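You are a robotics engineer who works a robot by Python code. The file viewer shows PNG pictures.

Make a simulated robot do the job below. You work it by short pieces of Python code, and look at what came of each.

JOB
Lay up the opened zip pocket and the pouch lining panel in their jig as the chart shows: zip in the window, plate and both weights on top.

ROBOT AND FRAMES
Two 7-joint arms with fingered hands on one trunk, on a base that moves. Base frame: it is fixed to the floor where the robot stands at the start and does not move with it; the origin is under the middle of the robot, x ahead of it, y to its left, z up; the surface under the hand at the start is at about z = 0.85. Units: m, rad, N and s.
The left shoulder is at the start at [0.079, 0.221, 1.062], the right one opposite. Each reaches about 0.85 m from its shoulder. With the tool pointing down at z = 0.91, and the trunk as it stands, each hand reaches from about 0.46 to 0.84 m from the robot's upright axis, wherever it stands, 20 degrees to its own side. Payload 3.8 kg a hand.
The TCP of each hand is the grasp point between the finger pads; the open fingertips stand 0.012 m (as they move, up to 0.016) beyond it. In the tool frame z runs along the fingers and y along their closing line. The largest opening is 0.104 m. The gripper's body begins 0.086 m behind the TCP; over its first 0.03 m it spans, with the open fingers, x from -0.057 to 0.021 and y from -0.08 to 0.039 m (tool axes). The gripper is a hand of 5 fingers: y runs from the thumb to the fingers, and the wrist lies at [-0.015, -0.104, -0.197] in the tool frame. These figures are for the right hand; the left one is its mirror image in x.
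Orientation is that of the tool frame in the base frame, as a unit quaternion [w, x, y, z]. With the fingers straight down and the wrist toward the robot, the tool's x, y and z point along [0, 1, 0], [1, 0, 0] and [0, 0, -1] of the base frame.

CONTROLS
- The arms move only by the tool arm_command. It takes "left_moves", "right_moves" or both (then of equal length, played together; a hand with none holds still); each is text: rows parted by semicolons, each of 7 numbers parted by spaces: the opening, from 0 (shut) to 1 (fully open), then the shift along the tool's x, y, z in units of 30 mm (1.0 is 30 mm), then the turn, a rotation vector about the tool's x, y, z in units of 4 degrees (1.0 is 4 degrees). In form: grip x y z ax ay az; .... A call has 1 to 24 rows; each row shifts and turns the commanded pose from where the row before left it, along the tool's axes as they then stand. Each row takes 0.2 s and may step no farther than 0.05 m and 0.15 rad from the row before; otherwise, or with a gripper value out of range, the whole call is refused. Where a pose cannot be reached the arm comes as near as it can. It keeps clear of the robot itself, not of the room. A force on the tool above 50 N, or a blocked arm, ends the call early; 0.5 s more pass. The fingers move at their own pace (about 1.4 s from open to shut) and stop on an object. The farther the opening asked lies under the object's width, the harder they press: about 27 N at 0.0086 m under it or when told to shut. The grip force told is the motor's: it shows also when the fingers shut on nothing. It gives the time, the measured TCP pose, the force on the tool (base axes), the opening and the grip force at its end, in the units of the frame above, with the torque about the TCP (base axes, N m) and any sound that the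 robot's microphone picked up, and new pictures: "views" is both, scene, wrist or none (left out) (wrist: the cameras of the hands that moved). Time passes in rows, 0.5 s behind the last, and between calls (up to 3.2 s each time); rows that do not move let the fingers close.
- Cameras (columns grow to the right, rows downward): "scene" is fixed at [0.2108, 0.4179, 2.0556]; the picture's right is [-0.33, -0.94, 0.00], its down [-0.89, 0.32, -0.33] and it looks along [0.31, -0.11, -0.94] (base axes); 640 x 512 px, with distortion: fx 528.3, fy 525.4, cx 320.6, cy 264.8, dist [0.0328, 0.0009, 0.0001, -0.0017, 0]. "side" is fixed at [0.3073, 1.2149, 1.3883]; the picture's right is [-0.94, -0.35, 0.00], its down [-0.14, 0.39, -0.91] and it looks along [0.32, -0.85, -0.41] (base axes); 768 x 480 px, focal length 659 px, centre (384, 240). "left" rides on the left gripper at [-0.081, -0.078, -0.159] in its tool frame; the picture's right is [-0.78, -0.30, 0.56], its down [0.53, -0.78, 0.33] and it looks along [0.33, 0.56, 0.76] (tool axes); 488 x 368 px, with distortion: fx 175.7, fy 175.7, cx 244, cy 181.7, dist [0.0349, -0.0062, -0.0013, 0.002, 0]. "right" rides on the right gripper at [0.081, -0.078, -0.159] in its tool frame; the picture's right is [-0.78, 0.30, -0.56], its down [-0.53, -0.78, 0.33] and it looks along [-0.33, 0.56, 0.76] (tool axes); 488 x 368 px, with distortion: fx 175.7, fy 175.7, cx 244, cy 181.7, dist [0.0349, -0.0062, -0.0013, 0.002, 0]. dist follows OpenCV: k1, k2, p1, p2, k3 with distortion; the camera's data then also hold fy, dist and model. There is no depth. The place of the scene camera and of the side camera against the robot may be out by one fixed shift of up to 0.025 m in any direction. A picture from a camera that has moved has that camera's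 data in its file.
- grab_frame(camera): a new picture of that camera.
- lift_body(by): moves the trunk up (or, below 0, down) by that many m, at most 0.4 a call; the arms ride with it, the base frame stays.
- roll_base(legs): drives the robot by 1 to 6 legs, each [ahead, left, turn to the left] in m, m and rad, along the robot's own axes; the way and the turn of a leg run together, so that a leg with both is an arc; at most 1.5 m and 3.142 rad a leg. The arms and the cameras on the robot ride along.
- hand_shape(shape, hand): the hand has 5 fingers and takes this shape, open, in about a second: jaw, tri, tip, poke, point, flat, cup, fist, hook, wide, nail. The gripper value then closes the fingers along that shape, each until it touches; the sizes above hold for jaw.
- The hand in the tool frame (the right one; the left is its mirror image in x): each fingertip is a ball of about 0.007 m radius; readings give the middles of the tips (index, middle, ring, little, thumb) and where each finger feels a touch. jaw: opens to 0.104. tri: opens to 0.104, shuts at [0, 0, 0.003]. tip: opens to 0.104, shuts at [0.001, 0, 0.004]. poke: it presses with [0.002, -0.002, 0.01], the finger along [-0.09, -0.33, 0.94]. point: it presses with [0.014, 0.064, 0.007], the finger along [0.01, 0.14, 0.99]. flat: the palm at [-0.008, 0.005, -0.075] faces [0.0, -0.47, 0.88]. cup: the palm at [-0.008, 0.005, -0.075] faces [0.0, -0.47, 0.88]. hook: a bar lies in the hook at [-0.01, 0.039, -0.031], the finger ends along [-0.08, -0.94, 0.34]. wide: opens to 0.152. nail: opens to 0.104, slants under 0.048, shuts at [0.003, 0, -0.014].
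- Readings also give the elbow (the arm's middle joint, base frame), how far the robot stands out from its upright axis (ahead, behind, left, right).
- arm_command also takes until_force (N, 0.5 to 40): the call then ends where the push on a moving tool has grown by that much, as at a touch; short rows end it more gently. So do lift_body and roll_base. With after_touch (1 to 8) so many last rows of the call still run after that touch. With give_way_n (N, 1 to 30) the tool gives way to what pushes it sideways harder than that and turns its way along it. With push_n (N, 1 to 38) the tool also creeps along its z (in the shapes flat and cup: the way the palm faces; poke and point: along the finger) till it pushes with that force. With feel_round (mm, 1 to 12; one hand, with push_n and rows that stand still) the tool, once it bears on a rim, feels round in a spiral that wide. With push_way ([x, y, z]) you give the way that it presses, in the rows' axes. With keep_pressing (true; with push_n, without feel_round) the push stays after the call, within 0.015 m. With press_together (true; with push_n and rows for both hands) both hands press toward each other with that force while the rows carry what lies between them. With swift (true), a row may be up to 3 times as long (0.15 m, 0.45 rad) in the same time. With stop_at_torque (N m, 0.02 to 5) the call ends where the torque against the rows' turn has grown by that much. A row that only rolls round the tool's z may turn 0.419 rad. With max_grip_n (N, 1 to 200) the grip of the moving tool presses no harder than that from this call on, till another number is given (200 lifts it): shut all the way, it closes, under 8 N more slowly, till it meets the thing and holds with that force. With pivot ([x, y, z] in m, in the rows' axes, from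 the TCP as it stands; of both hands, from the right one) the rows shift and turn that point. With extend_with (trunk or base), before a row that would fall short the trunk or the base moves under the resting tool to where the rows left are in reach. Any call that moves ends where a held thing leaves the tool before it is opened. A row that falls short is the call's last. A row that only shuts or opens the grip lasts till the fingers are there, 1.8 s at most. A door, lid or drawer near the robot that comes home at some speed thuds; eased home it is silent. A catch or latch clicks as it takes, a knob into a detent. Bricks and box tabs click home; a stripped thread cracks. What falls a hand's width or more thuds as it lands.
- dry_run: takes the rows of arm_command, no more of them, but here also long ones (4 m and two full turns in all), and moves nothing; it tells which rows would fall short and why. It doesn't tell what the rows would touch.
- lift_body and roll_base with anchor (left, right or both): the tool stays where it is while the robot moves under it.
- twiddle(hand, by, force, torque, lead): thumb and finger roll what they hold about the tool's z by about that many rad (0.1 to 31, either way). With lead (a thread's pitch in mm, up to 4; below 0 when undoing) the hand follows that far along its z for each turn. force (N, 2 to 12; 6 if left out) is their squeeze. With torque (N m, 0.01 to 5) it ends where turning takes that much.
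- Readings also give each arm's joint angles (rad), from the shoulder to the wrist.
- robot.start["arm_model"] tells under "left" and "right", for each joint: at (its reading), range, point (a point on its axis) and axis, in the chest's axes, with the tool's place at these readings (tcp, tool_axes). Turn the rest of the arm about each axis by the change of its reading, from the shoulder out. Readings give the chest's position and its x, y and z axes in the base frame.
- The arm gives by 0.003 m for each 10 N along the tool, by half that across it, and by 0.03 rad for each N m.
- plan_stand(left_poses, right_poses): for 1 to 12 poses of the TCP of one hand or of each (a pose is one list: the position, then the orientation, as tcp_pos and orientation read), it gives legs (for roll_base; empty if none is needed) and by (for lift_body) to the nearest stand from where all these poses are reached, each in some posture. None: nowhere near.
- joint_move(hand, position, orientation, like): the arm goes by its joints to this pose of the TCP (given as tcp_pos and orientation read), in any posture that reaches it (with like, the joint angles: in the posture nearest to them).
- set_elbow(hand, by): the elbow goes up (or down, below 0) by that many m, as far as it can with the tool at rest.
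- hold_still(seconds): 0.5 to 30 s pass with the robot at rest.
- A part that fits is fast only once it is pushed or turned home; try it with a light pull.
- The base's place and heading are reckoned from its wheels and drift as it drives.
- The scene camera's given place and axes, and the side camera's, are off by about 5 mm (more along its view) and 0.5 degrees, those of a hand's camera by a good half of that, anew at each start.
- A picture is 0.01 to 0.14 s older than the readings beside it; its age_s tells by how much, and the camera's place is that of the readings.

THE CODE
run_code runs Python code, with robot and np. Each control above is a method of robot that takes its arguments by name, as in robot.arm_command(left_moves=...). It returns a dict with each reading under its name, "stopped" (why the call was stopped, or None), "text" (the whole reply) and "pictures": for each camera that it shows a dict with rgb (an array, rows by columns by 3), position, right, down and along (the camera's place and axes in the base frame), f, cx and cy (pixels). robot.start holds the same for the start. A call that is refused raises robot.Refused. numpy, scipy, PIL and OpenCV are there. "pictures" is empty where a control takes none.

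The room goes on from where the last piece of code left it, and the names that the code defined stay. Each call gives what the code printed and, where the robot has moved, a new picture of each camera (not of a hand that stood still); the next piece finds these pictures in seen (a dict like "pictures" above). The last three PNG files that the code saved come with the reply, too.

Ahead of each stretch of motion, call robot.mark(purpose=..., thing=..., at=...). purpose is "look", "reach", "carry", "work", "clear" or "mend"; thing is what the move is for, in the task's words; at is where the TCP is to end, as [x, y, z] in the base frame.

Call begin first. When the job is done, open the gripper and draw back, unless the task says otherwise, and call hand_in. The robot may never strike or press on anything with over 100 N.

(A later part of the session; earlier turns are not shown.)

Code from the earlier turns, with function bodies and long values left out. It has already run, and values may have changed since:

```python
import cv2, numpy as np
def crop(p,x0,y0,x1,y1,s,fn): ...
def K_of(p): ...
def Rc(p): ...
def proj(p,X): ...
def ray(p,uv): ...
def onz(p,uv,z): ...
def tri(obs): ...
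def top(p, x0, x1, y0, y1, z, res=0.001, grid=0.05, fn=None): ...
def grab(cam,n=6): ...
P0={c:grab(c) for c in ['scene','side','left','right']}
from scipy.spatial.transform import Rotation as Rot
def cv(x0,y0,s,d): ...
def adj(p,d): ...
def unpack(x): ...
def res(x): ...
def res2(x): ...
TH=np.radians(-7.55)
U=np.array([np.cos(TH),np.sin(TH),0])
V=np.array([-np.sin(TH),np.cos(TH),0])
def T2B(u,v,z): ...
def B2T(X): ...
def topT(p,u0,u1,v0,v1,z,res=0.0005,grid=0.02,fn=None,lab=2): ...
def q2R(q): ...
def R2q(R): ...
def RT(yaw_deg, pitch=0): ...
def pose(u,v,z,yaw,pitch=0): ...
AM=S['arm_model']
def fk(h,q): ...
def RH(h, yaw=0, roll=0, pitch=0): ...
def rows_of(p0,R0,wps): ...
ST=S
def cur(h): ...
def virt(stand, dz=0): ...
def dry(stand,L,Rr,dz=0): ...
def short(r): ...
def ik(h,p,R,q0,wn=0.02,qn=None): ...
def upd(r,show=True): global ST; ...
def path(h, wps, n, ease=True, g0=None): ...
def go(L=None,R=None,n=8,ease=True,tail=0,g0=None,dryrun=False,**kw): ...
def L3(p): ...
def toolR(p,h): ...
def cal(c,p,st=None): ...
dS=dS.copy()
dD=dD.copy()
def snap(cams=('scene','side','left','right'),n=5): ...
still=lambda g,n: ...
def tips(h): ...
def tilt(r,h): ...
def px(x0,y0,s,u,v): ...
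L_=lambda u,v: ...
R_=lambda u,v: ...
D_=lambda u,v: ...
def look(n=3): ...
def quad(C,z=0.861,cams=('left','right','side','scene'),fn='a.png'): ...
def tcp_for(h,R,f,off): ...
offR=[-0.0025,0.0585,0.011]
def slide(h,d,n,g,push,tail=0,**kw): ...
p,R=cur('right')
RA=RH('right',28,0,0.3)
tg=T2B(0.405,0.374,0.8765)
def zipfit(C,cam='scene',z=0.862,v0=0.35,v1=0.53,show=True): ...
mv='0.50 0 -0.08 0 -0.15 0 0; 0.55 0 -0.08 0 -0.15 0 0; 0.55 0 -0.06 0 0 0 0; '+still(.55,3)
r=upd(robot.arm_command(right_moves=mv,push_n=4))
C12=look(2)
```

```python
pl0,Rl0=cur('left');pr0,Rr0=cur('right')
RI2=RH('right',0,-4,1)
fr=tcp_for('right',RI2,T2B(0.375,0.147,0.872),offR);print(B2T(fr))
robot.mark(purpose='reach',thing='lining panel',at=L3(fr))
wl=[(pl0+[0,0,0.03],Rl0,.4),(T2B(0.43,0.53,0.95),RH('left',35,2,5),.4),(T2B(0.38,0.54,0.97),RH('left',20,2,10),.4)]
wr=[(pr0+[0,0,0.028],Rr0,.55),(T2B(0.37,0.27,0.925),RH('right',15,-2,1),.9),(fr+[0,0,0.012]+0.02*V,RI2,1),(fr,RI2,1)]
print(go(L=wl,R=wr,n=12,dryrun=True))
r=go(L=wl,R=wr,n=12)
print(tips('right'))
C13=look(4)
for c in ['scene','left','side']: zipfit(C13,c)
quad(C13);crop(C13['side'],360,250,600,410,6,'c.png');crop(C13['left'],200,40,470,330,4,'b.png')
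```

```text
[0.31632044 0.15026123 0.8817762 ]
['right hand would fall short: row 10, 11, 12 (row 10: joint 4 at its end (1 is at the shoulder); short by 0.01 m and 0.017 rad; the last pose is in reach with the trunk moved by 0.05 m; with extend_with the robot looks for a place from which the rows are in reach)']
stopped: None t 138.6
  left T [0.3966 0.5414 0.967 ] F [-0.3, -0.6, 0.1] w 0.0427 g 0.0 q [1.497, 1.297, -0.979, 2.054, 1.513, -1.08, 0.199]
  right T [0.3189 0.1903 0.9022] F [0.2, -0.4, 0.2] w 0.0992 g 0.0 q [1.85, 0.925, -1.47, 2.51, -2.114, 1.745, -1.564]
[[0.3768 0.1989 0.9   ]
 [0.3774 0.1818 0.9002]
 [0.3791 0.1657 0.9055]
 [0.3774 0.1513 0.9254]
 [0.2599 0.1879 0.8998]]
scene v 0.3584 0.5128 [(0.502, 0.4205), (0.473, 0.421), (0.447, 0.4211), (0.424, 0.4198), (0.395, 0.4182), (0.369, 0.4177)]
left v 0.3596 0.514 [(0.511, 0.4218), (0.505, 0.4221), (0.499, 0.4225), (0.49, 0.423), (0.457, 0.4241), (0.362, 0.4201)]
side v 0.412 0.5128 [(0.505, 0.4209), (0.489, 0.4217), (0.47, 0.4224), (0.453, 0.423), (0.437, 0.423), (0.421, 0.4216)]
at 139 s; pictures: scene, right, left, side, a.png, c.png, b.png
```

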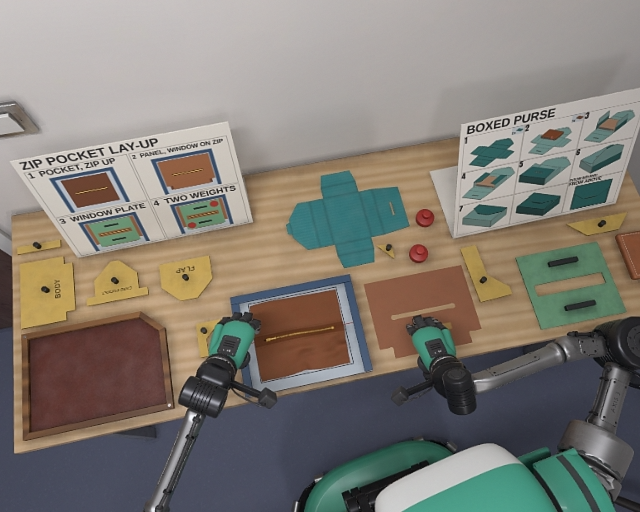

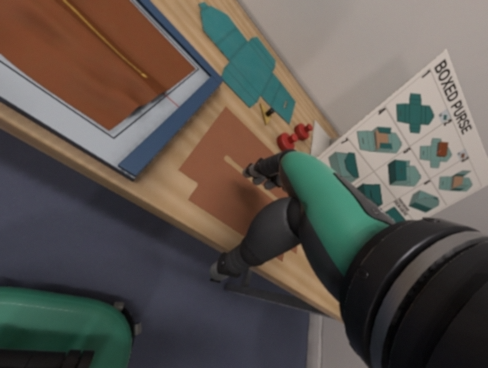

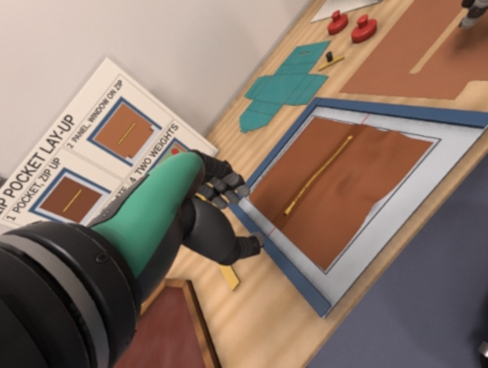

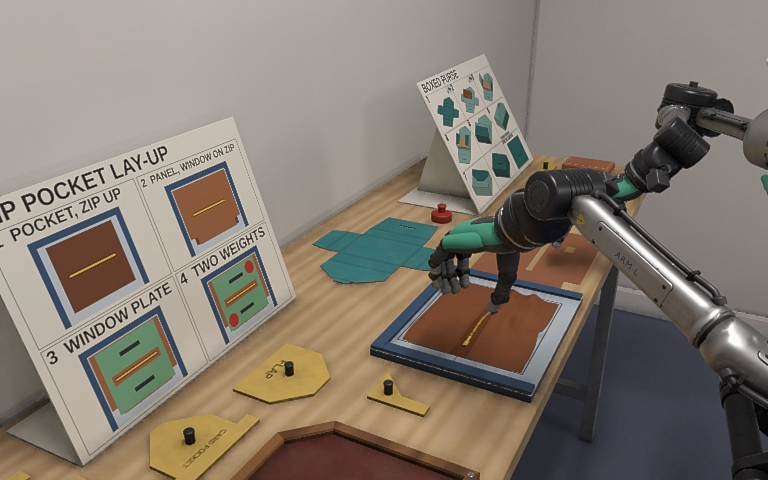

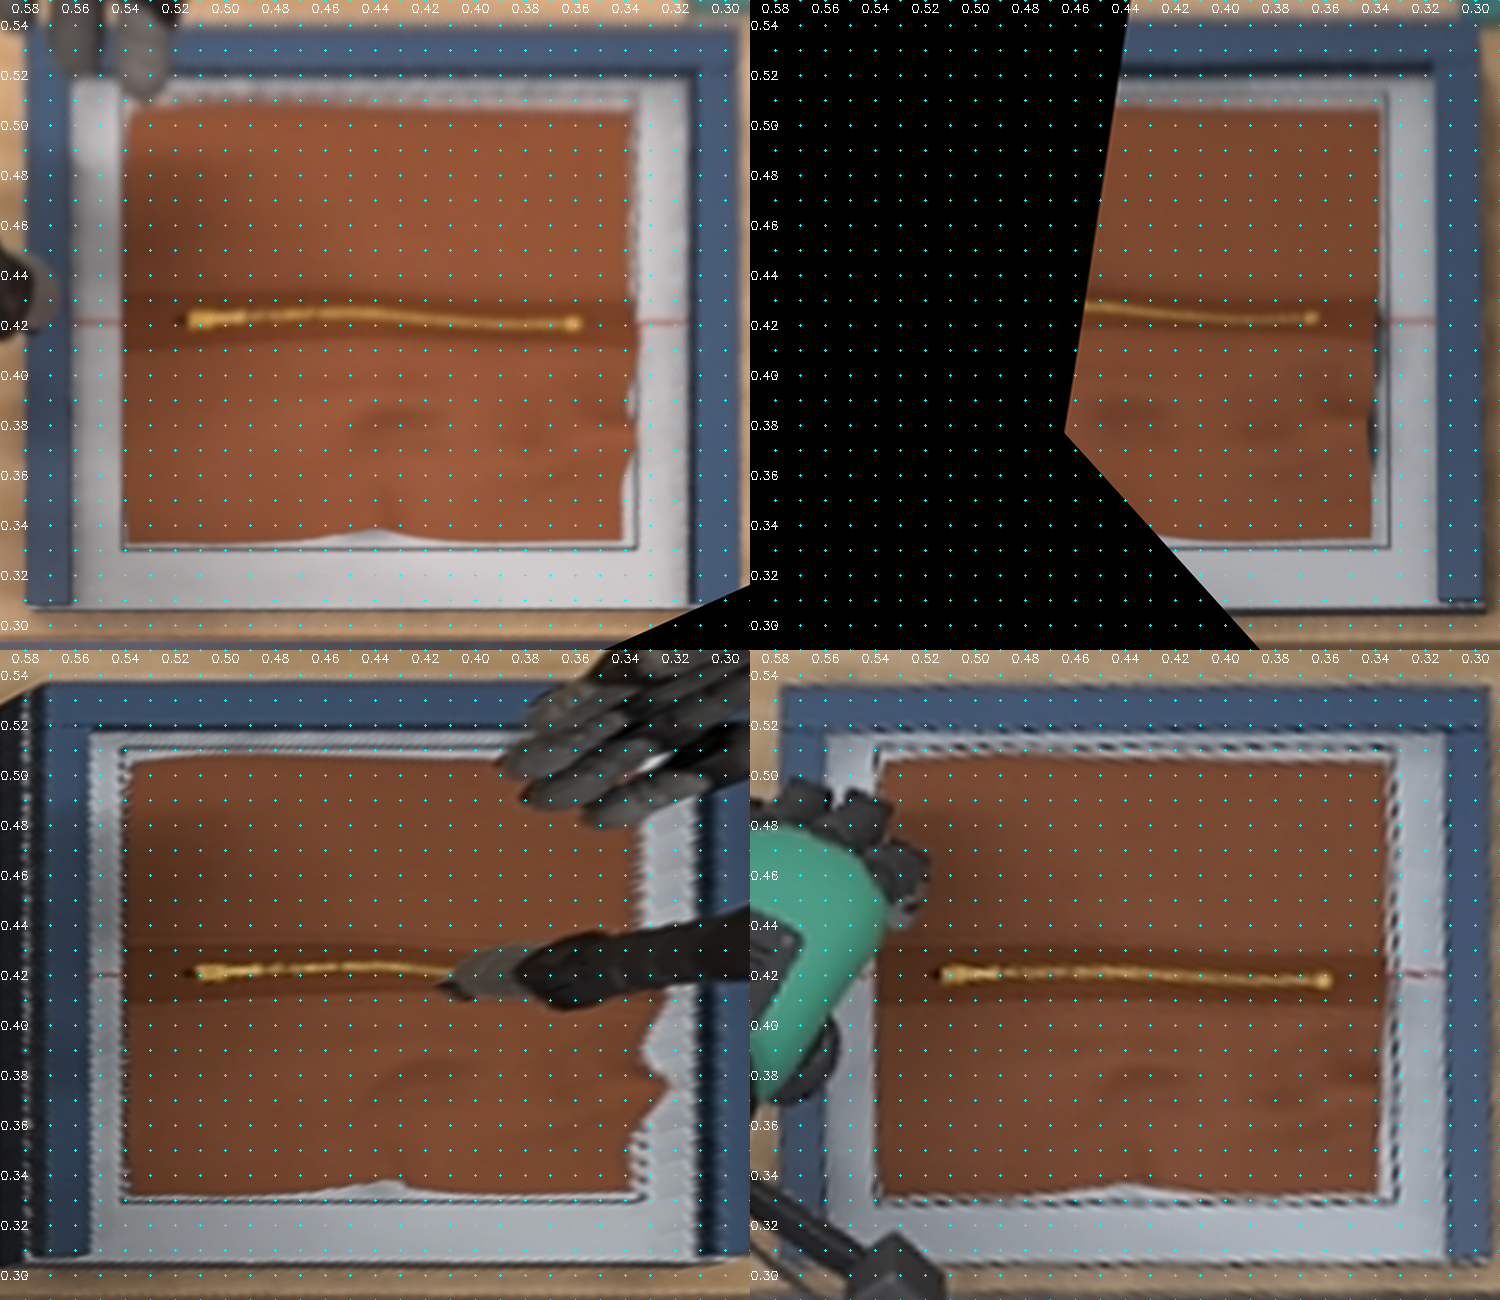

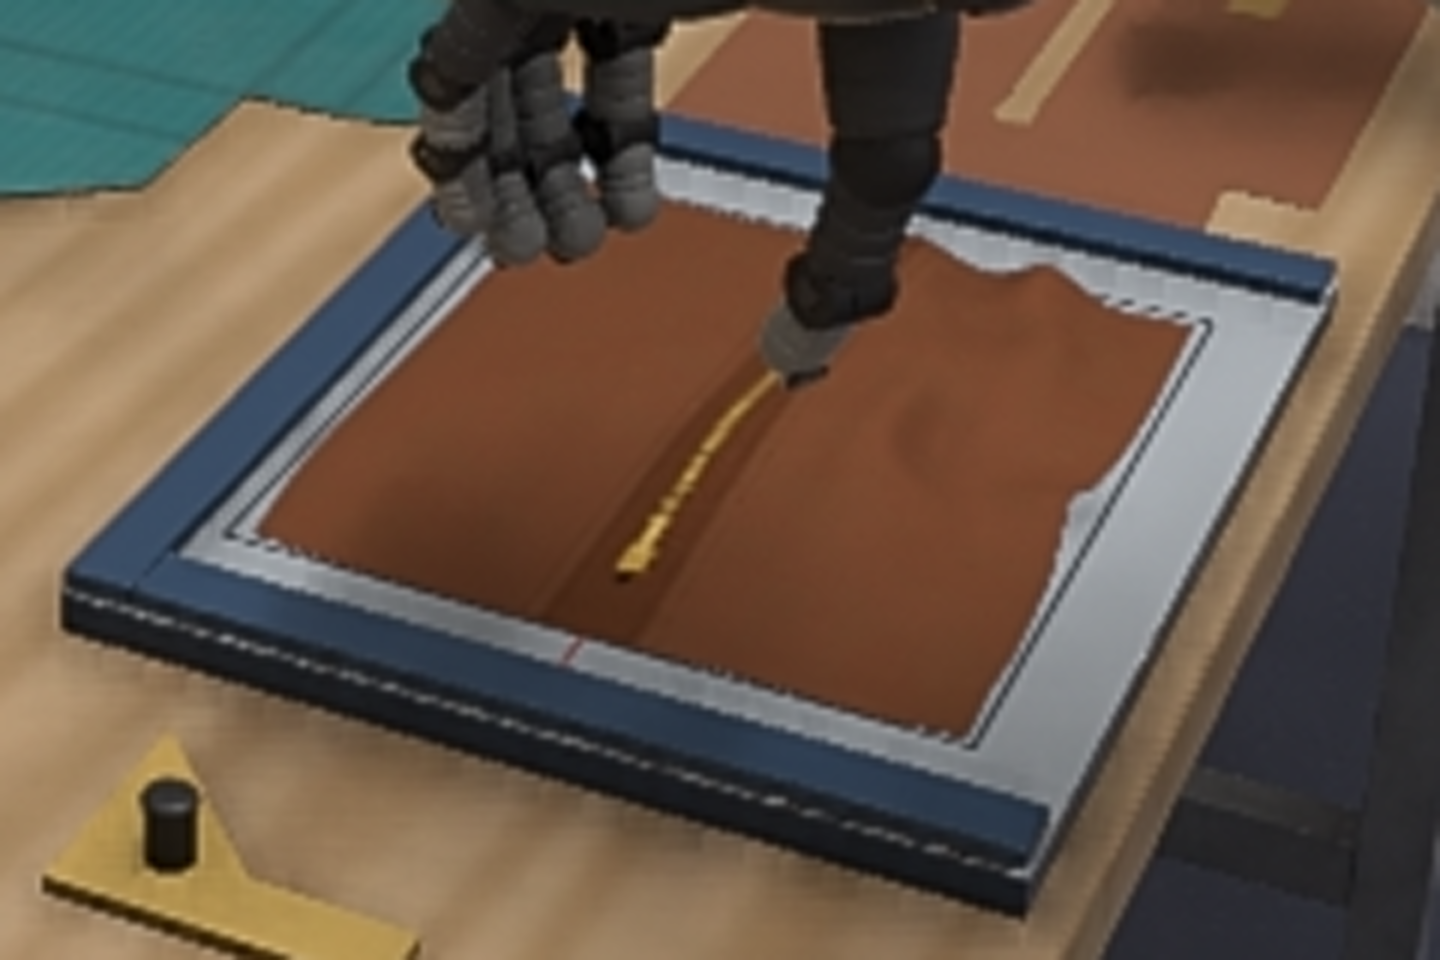

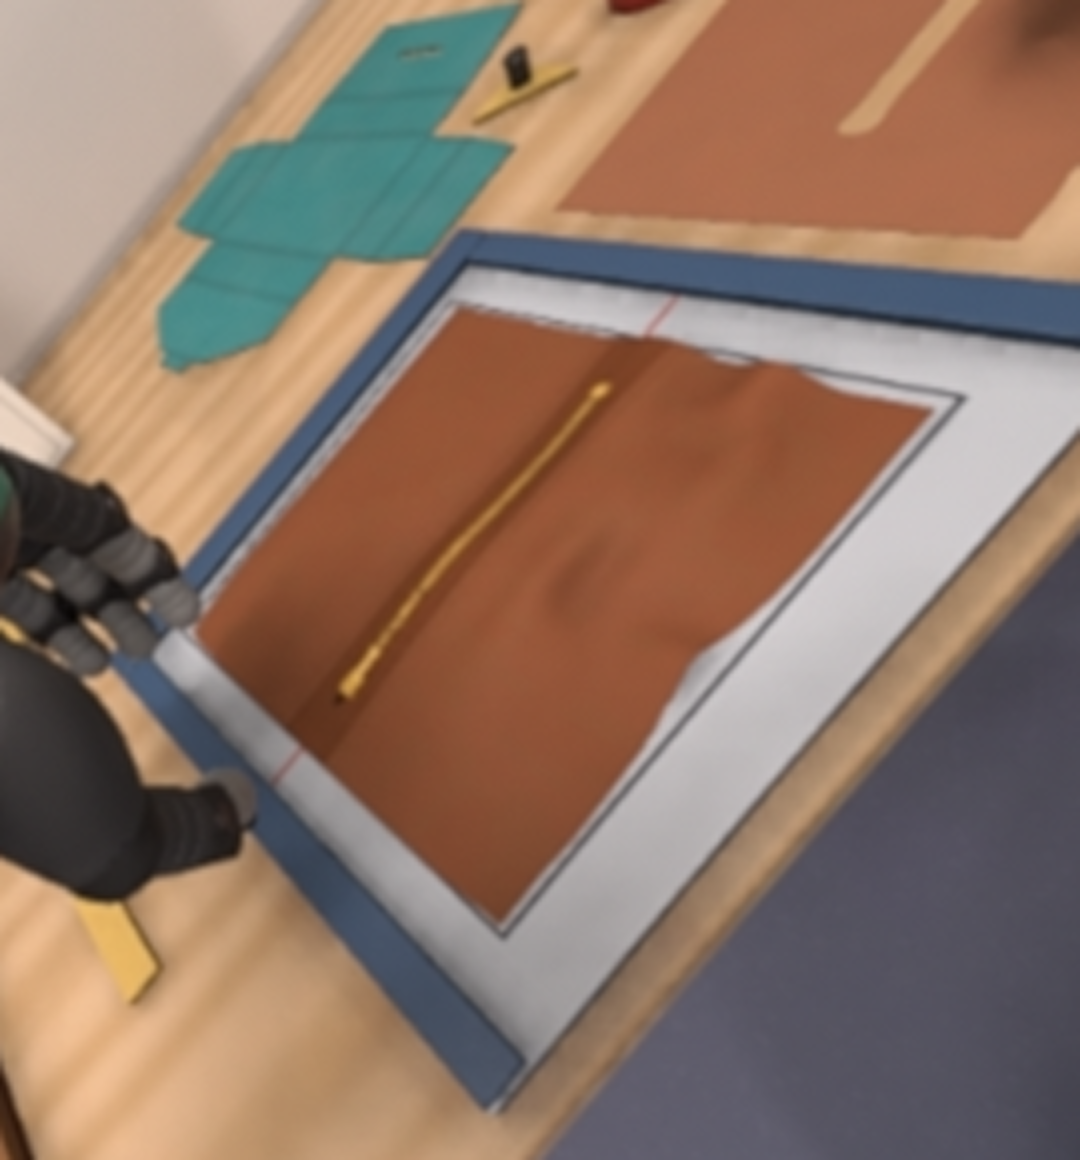

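```python
b=ST['robot x, y, heading'];print(B2T([b[0],b[1],0]),np.degrees(b[2]-TH))
cp=np.array(ST['chest position']);cR=np.array(ST['chest axes']).T
def virt(stand,dz=0):
    b=ST['robot x, y, heading'];bn=np.array([b[0],b[1],0])
    bs=T2B(stand[0],stand[1],0);Rz=Rot.from_rotvec([0,0,b[2]-(TH+np.radians(stand[2]))]).as_matrix()
    return lambda p,R,g:(bn+Rz@(np.array(p)-bs)-[0,0,dz],Rz@R,g)
def Bseq(h,roll=22):
    sg=1 if h=='left' else -1;s=0.068*sg
    w=[]
    if h=='right': w+=[(T2B(0.316,0.15,0.861),RI2),(T2B(0.254,0.15,0.861),RI2)]
    else: w+=[(T2B(0.28,0.40,0.97),RH(h,10,10,25))]
    w+=[(T2B(0.235,0.146+s,0.88),RH(h,0,roll,55)),(T2B(0.24,0.146+s,0.85),RH(h,0,roll,68)),(T2B(0.273,0.146+s,0.851),RH(h,0,roll,68)),(T2B(0.33,0.146+s,0.96),RH(h,0,roll,40)),(T2B(0.42,0.146+s,1.06),RH(h,0,roll,15)),
        (T2B(0.495,0.438+s,1.06),RH(h,0,roll,15)),(T2B(0.40,0.438+s,0.98),RH(h,0,roll,35)),(T2B(0.346,0.438+s,0.895),RH(h,0,roll,60))]
    return w
for stand in [(-0.24,0.25,7.5),(-0.26,0.27,0),(-0.22,0.29,0),(-0.26,0.25,7.5)]:
    f=virt(stand);print(stand)
    for h in ['left','right']:
        q=np.array(ST[h+'_joint angles']);o=[]
        for p,R in Bseq(h):
            pb,Rb,_=f(p,R,0)
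            q,e,m=ik(h,cR.T@(pb-cp),cR.T@Rb,q)
            o.append('%.2f'%(m if e<0.001 else -e))
        print('  ',h,' '.join(o))
    print(short(dry(stand,[(p,R,.3) for p,R in Bseq('left')[:1]+Bseq('left')],[(p,R,.3) for p,R in Bseq('right')])))
```

```text
[-0.10380335  0.25194536  0.        ] 7.893774677078493
(-0.24, 0.25, 7.5)
   left 0.20 0.29 0.48 0.56 0.46 0.63 0.94 0.65 0.52
   right 0.39 0.17 -0.03 -0.04 -0.04 -0.00 0.70 0.68 0.10 -0.01
['right hand would fall short: row 3, 4, 5, 6, 10 (row 3: joint 4 at its end (1 is at the shoulder); short by 0.062 m and 0.838 rad; another posture of the arm reaches the last pose; with extend_with the robot looks for a place from which the rows are in reach)']
(-0.26, 0.27, 0)
   left 0.17 0.29 0.48 0.56 0.45 0.74 0.93 0.59 0.48
   right 0.57 0.33 -0.04 0.04 0.05 0.22 0.64 0.43 0.10 -0.01
['right hand would fall short: row 3, 4, 5, 6, 10 (row 3: joint 4, 5 at its end (1 is at the shoulder); short by 0.043 m and 0.593 rad; another posture of the arm reaches the last pose; with extend_with the robot looks for a place from which the rows are in reach)']
(-0.22, 0.29, 0)
   left 0.03 0.24 0.44 0.50 0.36 0.76 0.93 0.42 0.32
   right 0.39 0.17 -0.03 -0.04 -0.03 -0.00 0.66 0.63 0.08 -0.01
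['left hand would fall short: row 3, 4 (row 3: joint 4 at its end (1 is at the shoulder); short by 0.195 m and 0.506 rad; another posture of the arm reaches the last pose; with extend_with the robot looks for a place from which the rows are in reach)', 'right hand would fall short: row 3, 4, 5, 6, 10 (row 3: joint 4 at its end (1 is at the shoulder); short by 0.061 m and 0.838 rad; another posture of the arm reaches the last pose; with extend_with the robot looks for a place from which the rows are in reach)']
(-0.26, 0.25, 7.5)
   left 0.28 0.34 0.53 0.62 0.53 0.59 0.85 0.73 0.59
   right 0.47 0.24 -0.03 -0.04 -0.04 -0.00 0.71 0.63 0.10 -0.01
['right hand would fall short: row 3, 4, 5, 6, 10 (row 3: joint 4 at its end (1 is at the shoulder); short by 0.053 m and 0.716 rad; another posture of the arm reaches the last pose; with extend_with the robot looks for a place from which the rows are in reach)']
at 139 s; pictures: scene, side
```

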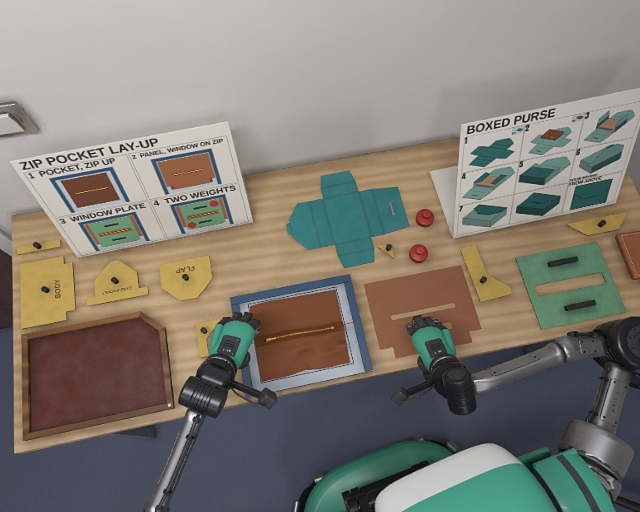

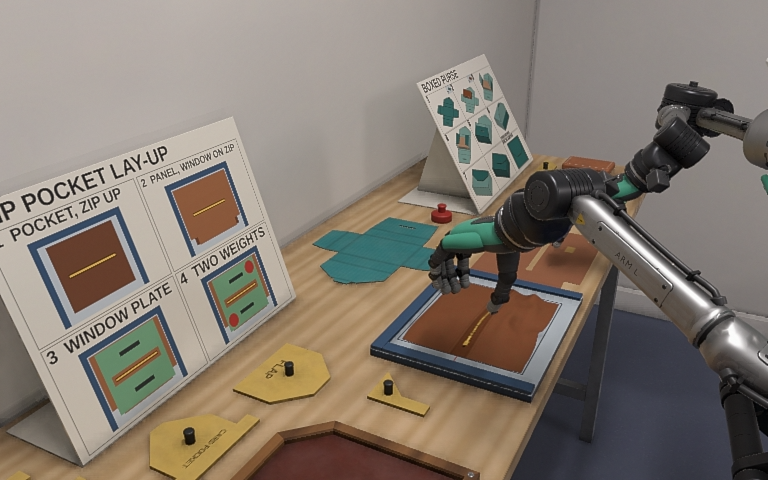

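```python
import inspect
print(ST['text'])
from PIL import Image
for c in ['scene','side']:
    r=robot.grab_frame(camera=c)
    Image.fromarray(r['pictures'][c]['rgb']).resize((1280,int(1280*r['pictures'][c]['rgb'].shape[0]/r['pictures'][c]['rgb'].shape[1])),Image.LANCZOS).save(f'{c}_now.png')
```

```text
crop (p, x0, y0, x1, y1, s, fn)
K_of (p)
Rc (p)
proj (p, X)
ray (p, uv)
onz (p, uv, z)
tri (obs)
top (p, x0, x1, y0, y1, z, res=0.001, grid=0.05, fn=None)
grab (cam, n=6)
least_squares (fun, x0, jac='2-point', bounds=(-inf, inf), method='trf', ftol=1e-08, xtol=1e-08, gtol=1e-08, x_scale=None, loss='linear', f_scale=1.0, diff_step=None, tr_solver=None, tr_options=None, jac_sparsity=None, max_nfev=None, verbose=0, args=(), kwargs=None, callback=None, workers=None)
cv (x0, y0, s, d)
adj (p, d)
unpack (x)
res (x)
res2 (x)
T2B (u, v, z)
B2T (X)
topT (p, u0, u1, v0, v1, z, res=0.0005, grid=0.02, fn=None, lab=2)
q2R (q)
R2q (R)
RT (yaw_deg, pitch=0)
pose (u, v, z, yaw, pitch=0)
fk (h, q)
RH (h, yaw=0, roll=0, pitch=0)
rows_of (p0, R0, wps)
cur (h)
virt (stand, dz=0)
dry (stand, L, Rr, dz=0)
short (r)
ik (h, p, R, q0, wn=0.02, qn=None)
f (p, R, g)
upd (r, show=True)
path (h, wps, n, ease=True, g0=None)
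L3 (p)
toolR (p, h)
cal (c, p, st=None)
snap (cams=('scene', 'side', 'left', 'right'), n=5)
still (g, n)
tips (h)
tilt (r, h)
px (x0, y0, s, u, v)
L_ (u, v)
R_ (u, v)
D_ (u, v)
look (n=3)
quad (C, z=0.861, cams=('left', 'right', 'side', 'scene'), fn='a.png')
tcp_for (h, R, f, off)
slide (h, d, n, g, push, tail=0, **kw)
zipfit (C, cam='scene', z=0.862, v0=0.35, v1=0.53, show=True)
Bseq (h, roll=22)
clock: 138.6
left_tcp_pos: [0.4643, 0.4846, 0.967]
left_orientation: [0.069, 0.872, 0.484, 0.022]
left_force: [-0.3, -0.6, 0.1]
left_ft_torque: [0.01, 0.03, 0.02]
left_gripper_width: 0.0427
left_grasp_force: 0.0
left_shape: jaw
left_fingertips: [[-0.0064, 0.0269, 0.0035], [0.0106, 0.0273, 0.0039], [0.028, 0.0283, -0.0004], [0.0417, 0.0298, -0.0121], [0.0003, -0.0283, 0.003]]
left_joint angles: [1.497, 1.297, -0.979, 2.054, 1.513, -1.08, 0.199]
left_elbow: [0.1109, 0.7586, 1.0496]
right_tcp_pos: [0.3411, 0.1468, 0.9022]
right_orientation: [0.031, 0.736, 0.675, -0.021]
right_force: [0.2, -0.4, 0.2]
right_ft_torque: [0.0, 0.02, 0.01]
right_gripper_width: 0.0992
right_grasp_force: 0.0
right_shape: jaw
right_fingertips: [[0.0061, 0.0582, 0.0028], [-0.011, 0.058, 0.0038], [-0.0275, 0.0591, -0.0003], [-0.0432, 0.0571, -0.0191], [0.0004, -0.059, 0.0014]]
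right_joint angles: [1.85, 0.925, -1.47, 2.51, -2.114, 1.745, -1.564]
right_elbow: [0.213, -0.1714, 1.0748]
right hand out of reach, approached as far as the arm can: row 10 (row 10: joint 4 at its end (1 is at the shoulder); short by 0.01 m and 0.017 rad)
left joints allow a turn about the tool's z of: [2.967, -2.793]
right joints allow a turn about the tool's z of: [5.061, 0.0]
trunk travel left (down, up): [-0.153, 0.304]
robot x, y, heading: [-0.0698, 0.2634, 0.006]
stands out: [0.598, 0.365, 0.568, 0.487]
chest position: [-0.0274, 0.2635, 1.0738]
chest axes: [[0.971, 0.0072, -0.2392], [-0.0074, 1.0, -0.0001], [0.2392, 0.0019, 0.971]]
at 139 s; pictures: scene_now.png, side_now.png
```

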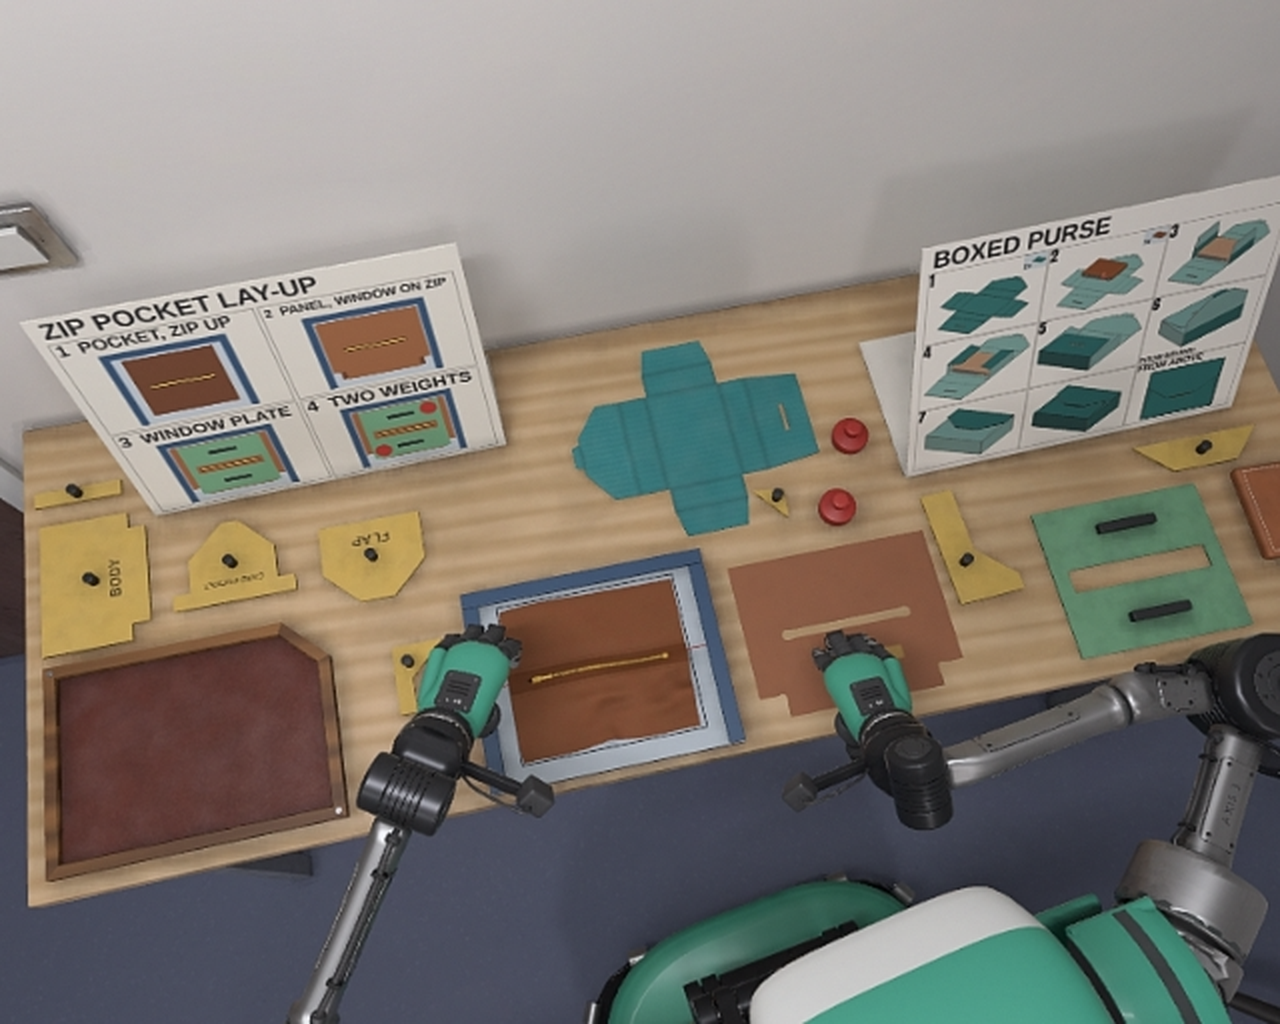

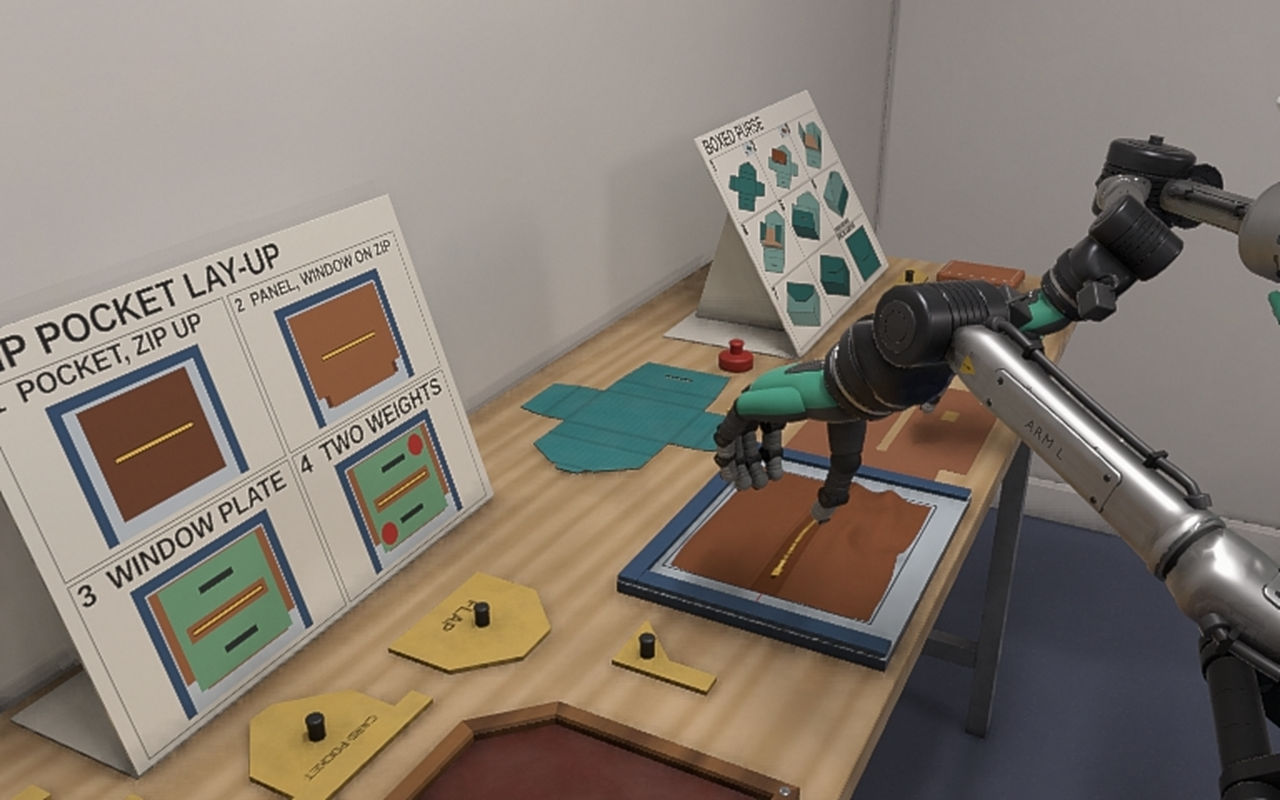

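```python
print(dS,dD,offR)
C=look(3)
Image.fromarray(np.clip(C['right']['rgb'],0,255).astype(np.uint8)).resize((1220,920),Image.LANCZOS).save('b.png')
topT(P0['scene'] if 'rgb' in P0['scene'] else P0,0.28,0.56,-0.02,0.32,0.851,0.0004,0.02,'c.png')
```

```text
[ 0.01338146 -0.00223864 -0.01386416 -0.00222784 -0.00156412  0.00394014] [ 0.01002428  0.0052532  -0.01427721  0.00217798 -0.00220518 -0.0006496 ] [-0.0025, 0.0585, 0.011]
at 139 s; pictures: b.png, c.png
```

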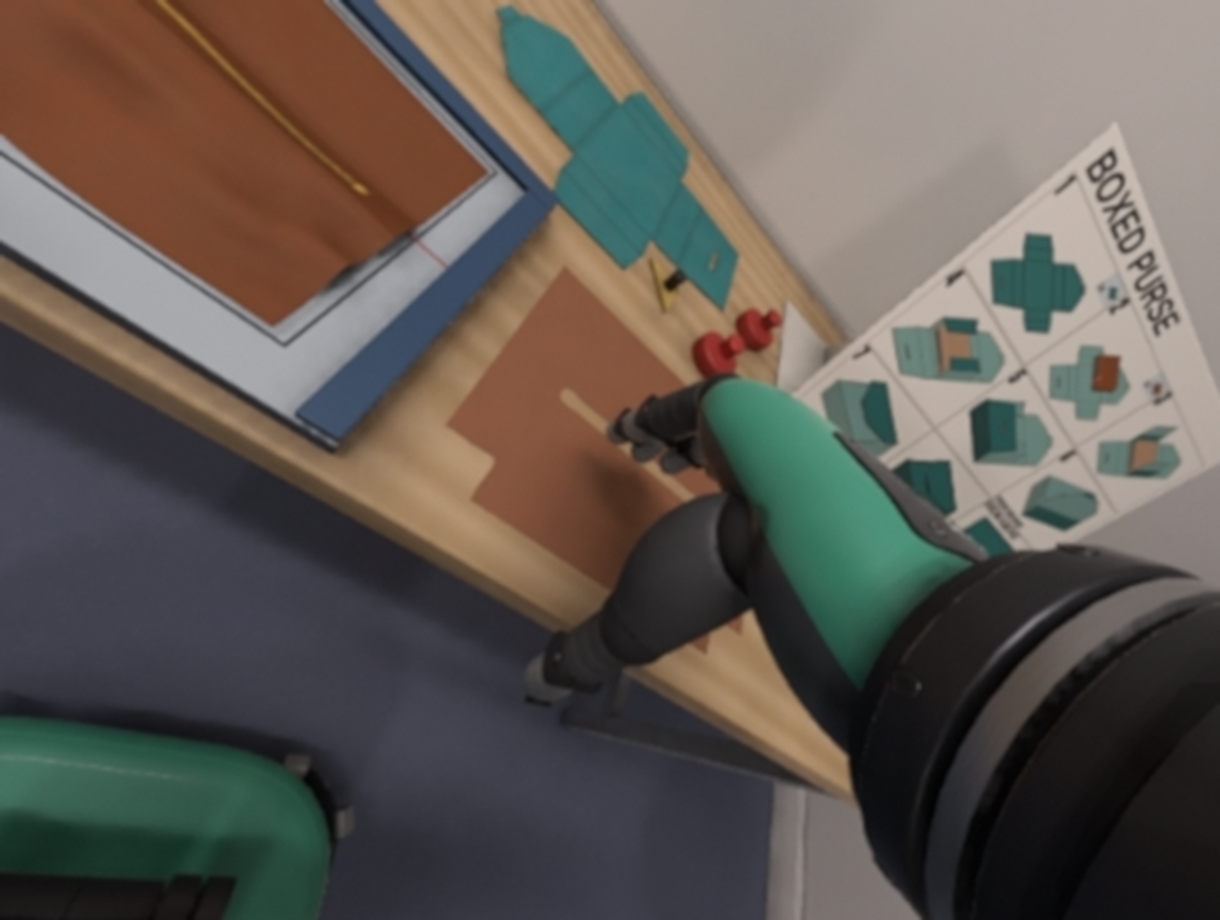

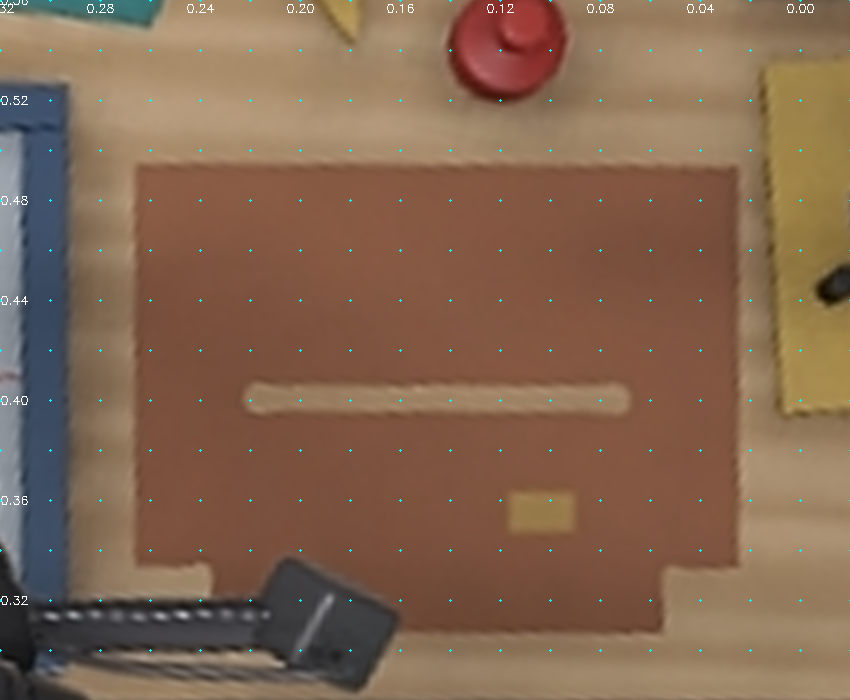

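```python
S=grab('side',10);crop(S,140,140,300,400,5,'a.png')
S2=grab('scene',10);crop(S2,120,125,260,250,8,'b.png')
Image.fromarray(np.clip(C['left']['rgb'],0,255).astype(np.uint8)).resize((1220,920),Image.LANCZOS).save('c.png')
```

```text
at 139 s; pictures: a.png, b.png, c.png
```

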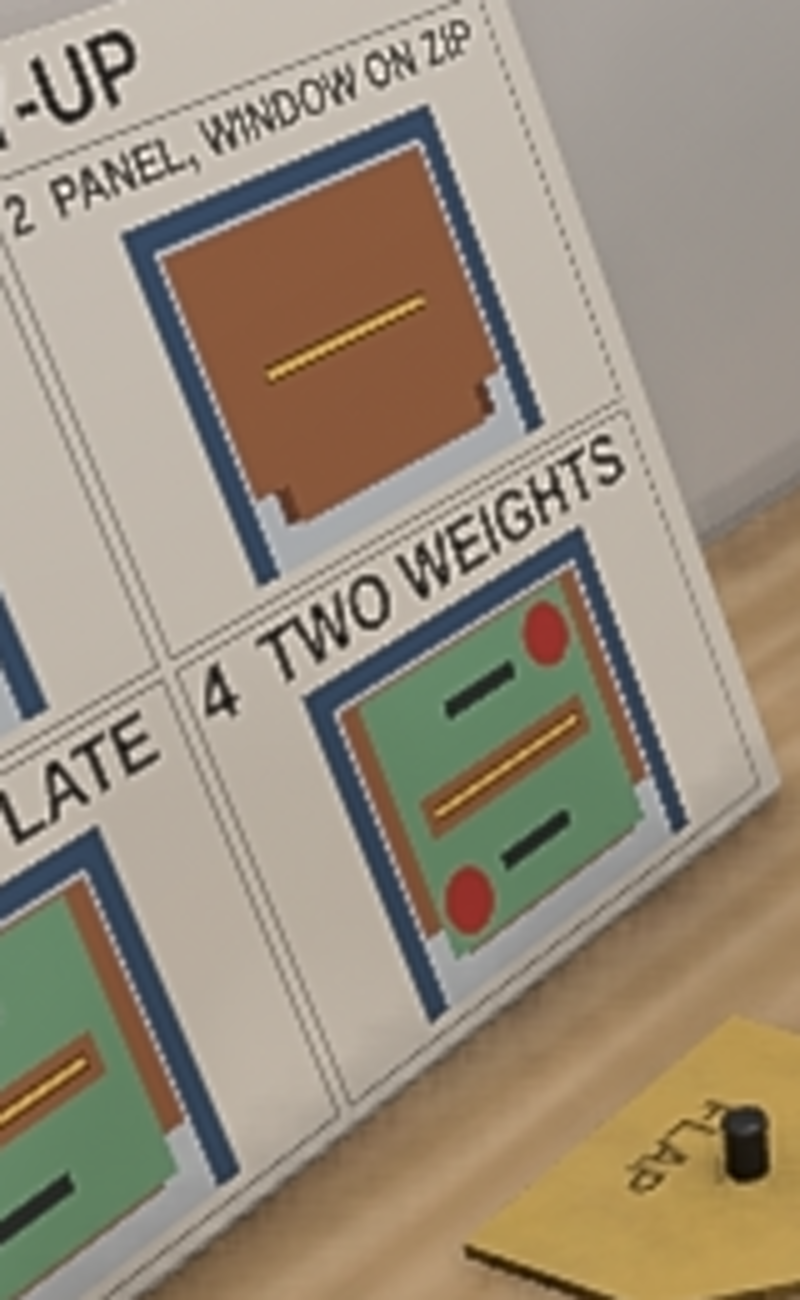

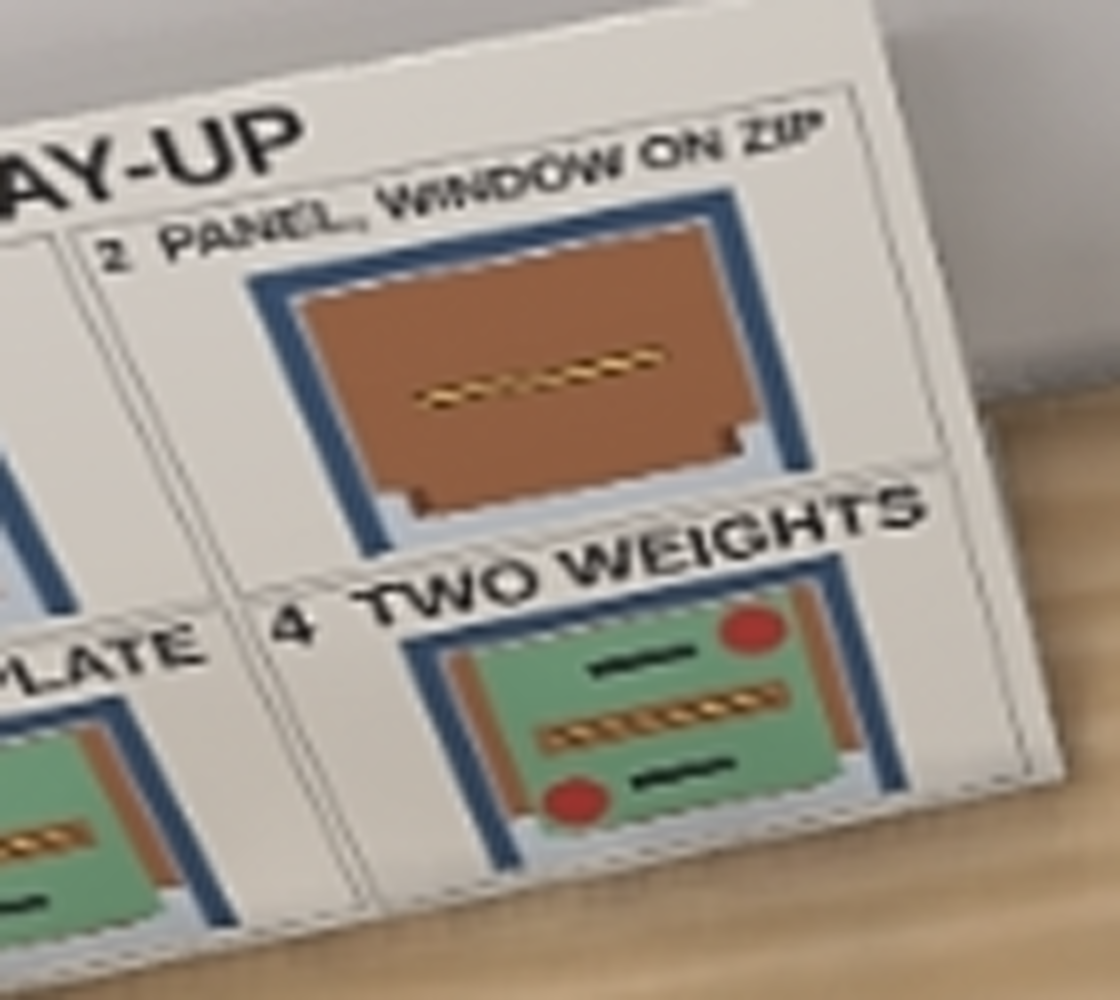

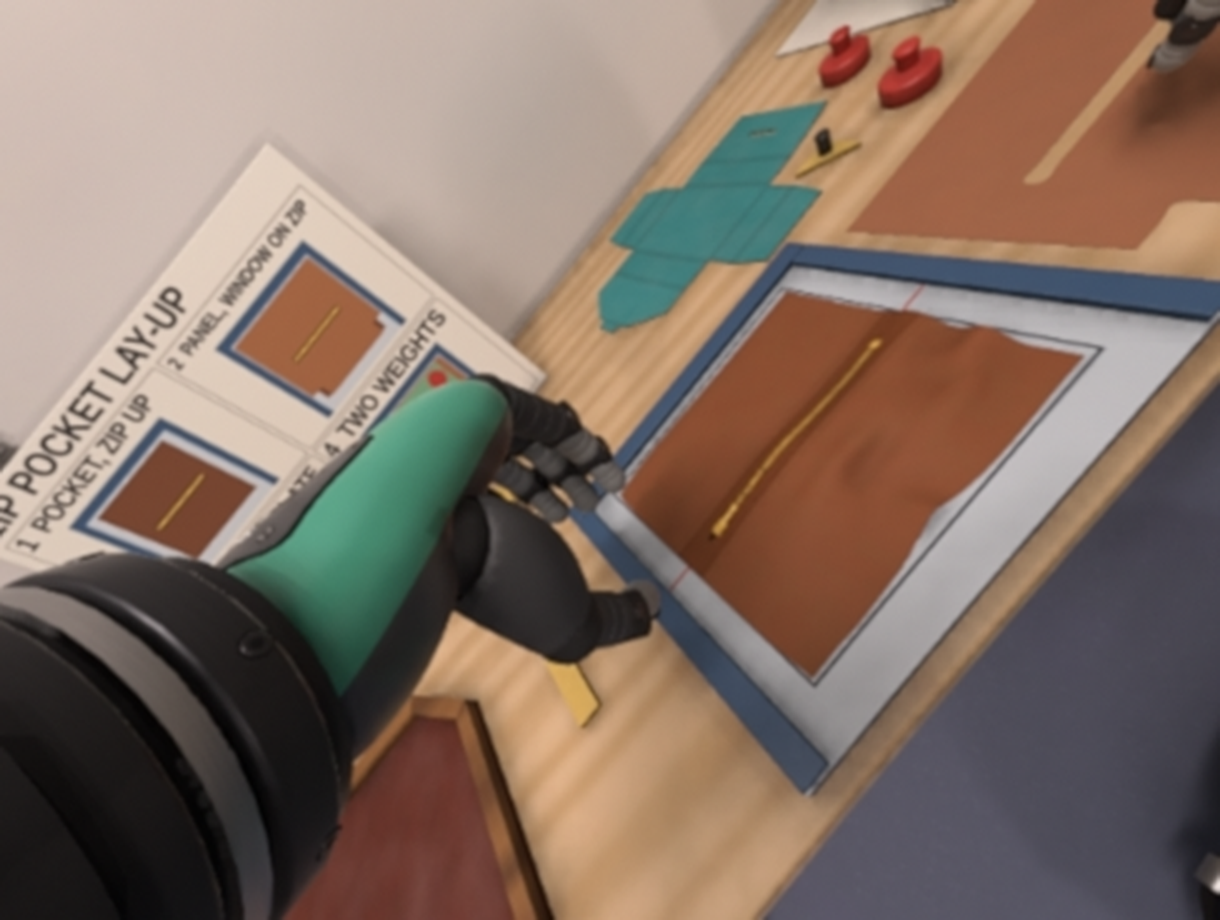

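```python
def Bs(h,roll=22,s=0.068,pg=68,pe=60,yaw=0,slide_=True):
    sg=1 if h=='left' else -1;s=s*sg
    w=[]
    if h=='right': w+=[(T2B(0.316,0.15,0.861),RI2),(T2B(0.254,0.15,0.861),RI2)]
    else: w+=[(T2B(0.28,0.40,0.97),RH(h,10,10,25))]
    w+=[(T2B(0.235,0.146+s,0.88),RH(h,yaw,roll,pg-13)),(T2B(0.24,0.146+s,0.85),RH(h,yaw,roll,pg)),(T2B(0.273,0.146+s,0.851),RH(h,yaw,roll,pg)),(T2B(0.33,0.146+s,0.96),RH(h,yaw,roll,40)),(T2B(0.42,0.146+s,1.06),RH(h,yaw,roll,15)),
        (T2B(0.495,0.438+s,1.06),RH(h,yaw,roll,15)),(T2B(0.40,0.438+s,0.98),RH(h,yaw,roll,35)),(T2B(0.346,0.438+s,0.895),RH(h,yaw,roll,pe))]
    return [(p,R,0.4) for p,R in w]
for st in [(-0.26,0.25,7.5),(-0.30,0.30,7.5)]:
  for roll in [22,35,48]:
    r=dry(st,None,Bs('right',roll))
    print(st,roll,short(r))
print(AM['right']['range'],AM['left']['range'])
```

```text
(-0.26, 0.25, 7.5) 22 ['right hand would fall short: row 3, 4, 5, 6, 10 (row 3: joint 4 at its end (1 is at the shoulder); short by 0.053 m and 0.716 rad; another posture of the arm reaches the last pose; with extend_with the robot looks for a place from which the rows are in reach)']
(-0.26, 0.25, 7.5) 35 ['right hand would fall short: row 3, 4, 5, 6, 9, 10 (row 3: joint 4 at its end (1 is at the shoulder); short by 0.053 m and 0.785 rad; another posture of the arm reaches the last pose; with extend_with the robot looks for a place from which the rows are in reach)']
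(-0.26, 0.25, 7.5) 48 ['right hand would fall short: row 3, 7, 8, 9, 10 (row 3: joint 4 at its end (1 is at the shoulder); short by 0.052 m and 0.855 rad; another posture of the arm reaches the last pose; with extend_with the robot looks for a place from which the rows are in reach)']
(-0.3, 0.3, 7.5) 22 ['right hand would fall short: row 3, 10 (row 3: joint 5 at its end (1 is at the shoulder); short by 0.041 m and 0.576 rad; another posture of the arm reaches the last pose; with extend_with the robot looks for a place from which the rows are in reach)']
(-0.3, 0.3, 7.5) 35 ['right hand would fall short: row 3, 4, 5, 6, 9, 10 (row 3: joint 3, 5 at its end (1 is at the shoulder); short by 0.034 m and 0.541 rad; another posture of the arm reaches the last pose; with extend_with the robot looks for a place from which the rows are in reach)']
(-0.3, 0.3, 7.5) 48 ['right hand would fall short: row 3, 4, 5, 6, 7, 8 (row 3: joint 3, 5 at its end (1 is at the shoulder); short by 0.02 m and 0.367 rad; another posture of the arm reaches the last pose; with extend_with the robot looks for a place from which the rows are in reach)']
[[-1.15192, 2.96706], [-0.40143, 2.56563], [-2.56563, 2.56563], [0.03491, 2.51327], [-2.86234, 2.86234], [-2.00713, 2.00713], [-3.00197, 3.00197]] [[-1.15192, 2.96706], [-0.40143, 2.56563], [-2.56563, 2.56563], [0.03491, 2.51327], [-2.86234, 2.86234], [-2.00713, 2.00713], [-3.00197, 3.00197]]
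at 139 s; pictures: scene, side
```

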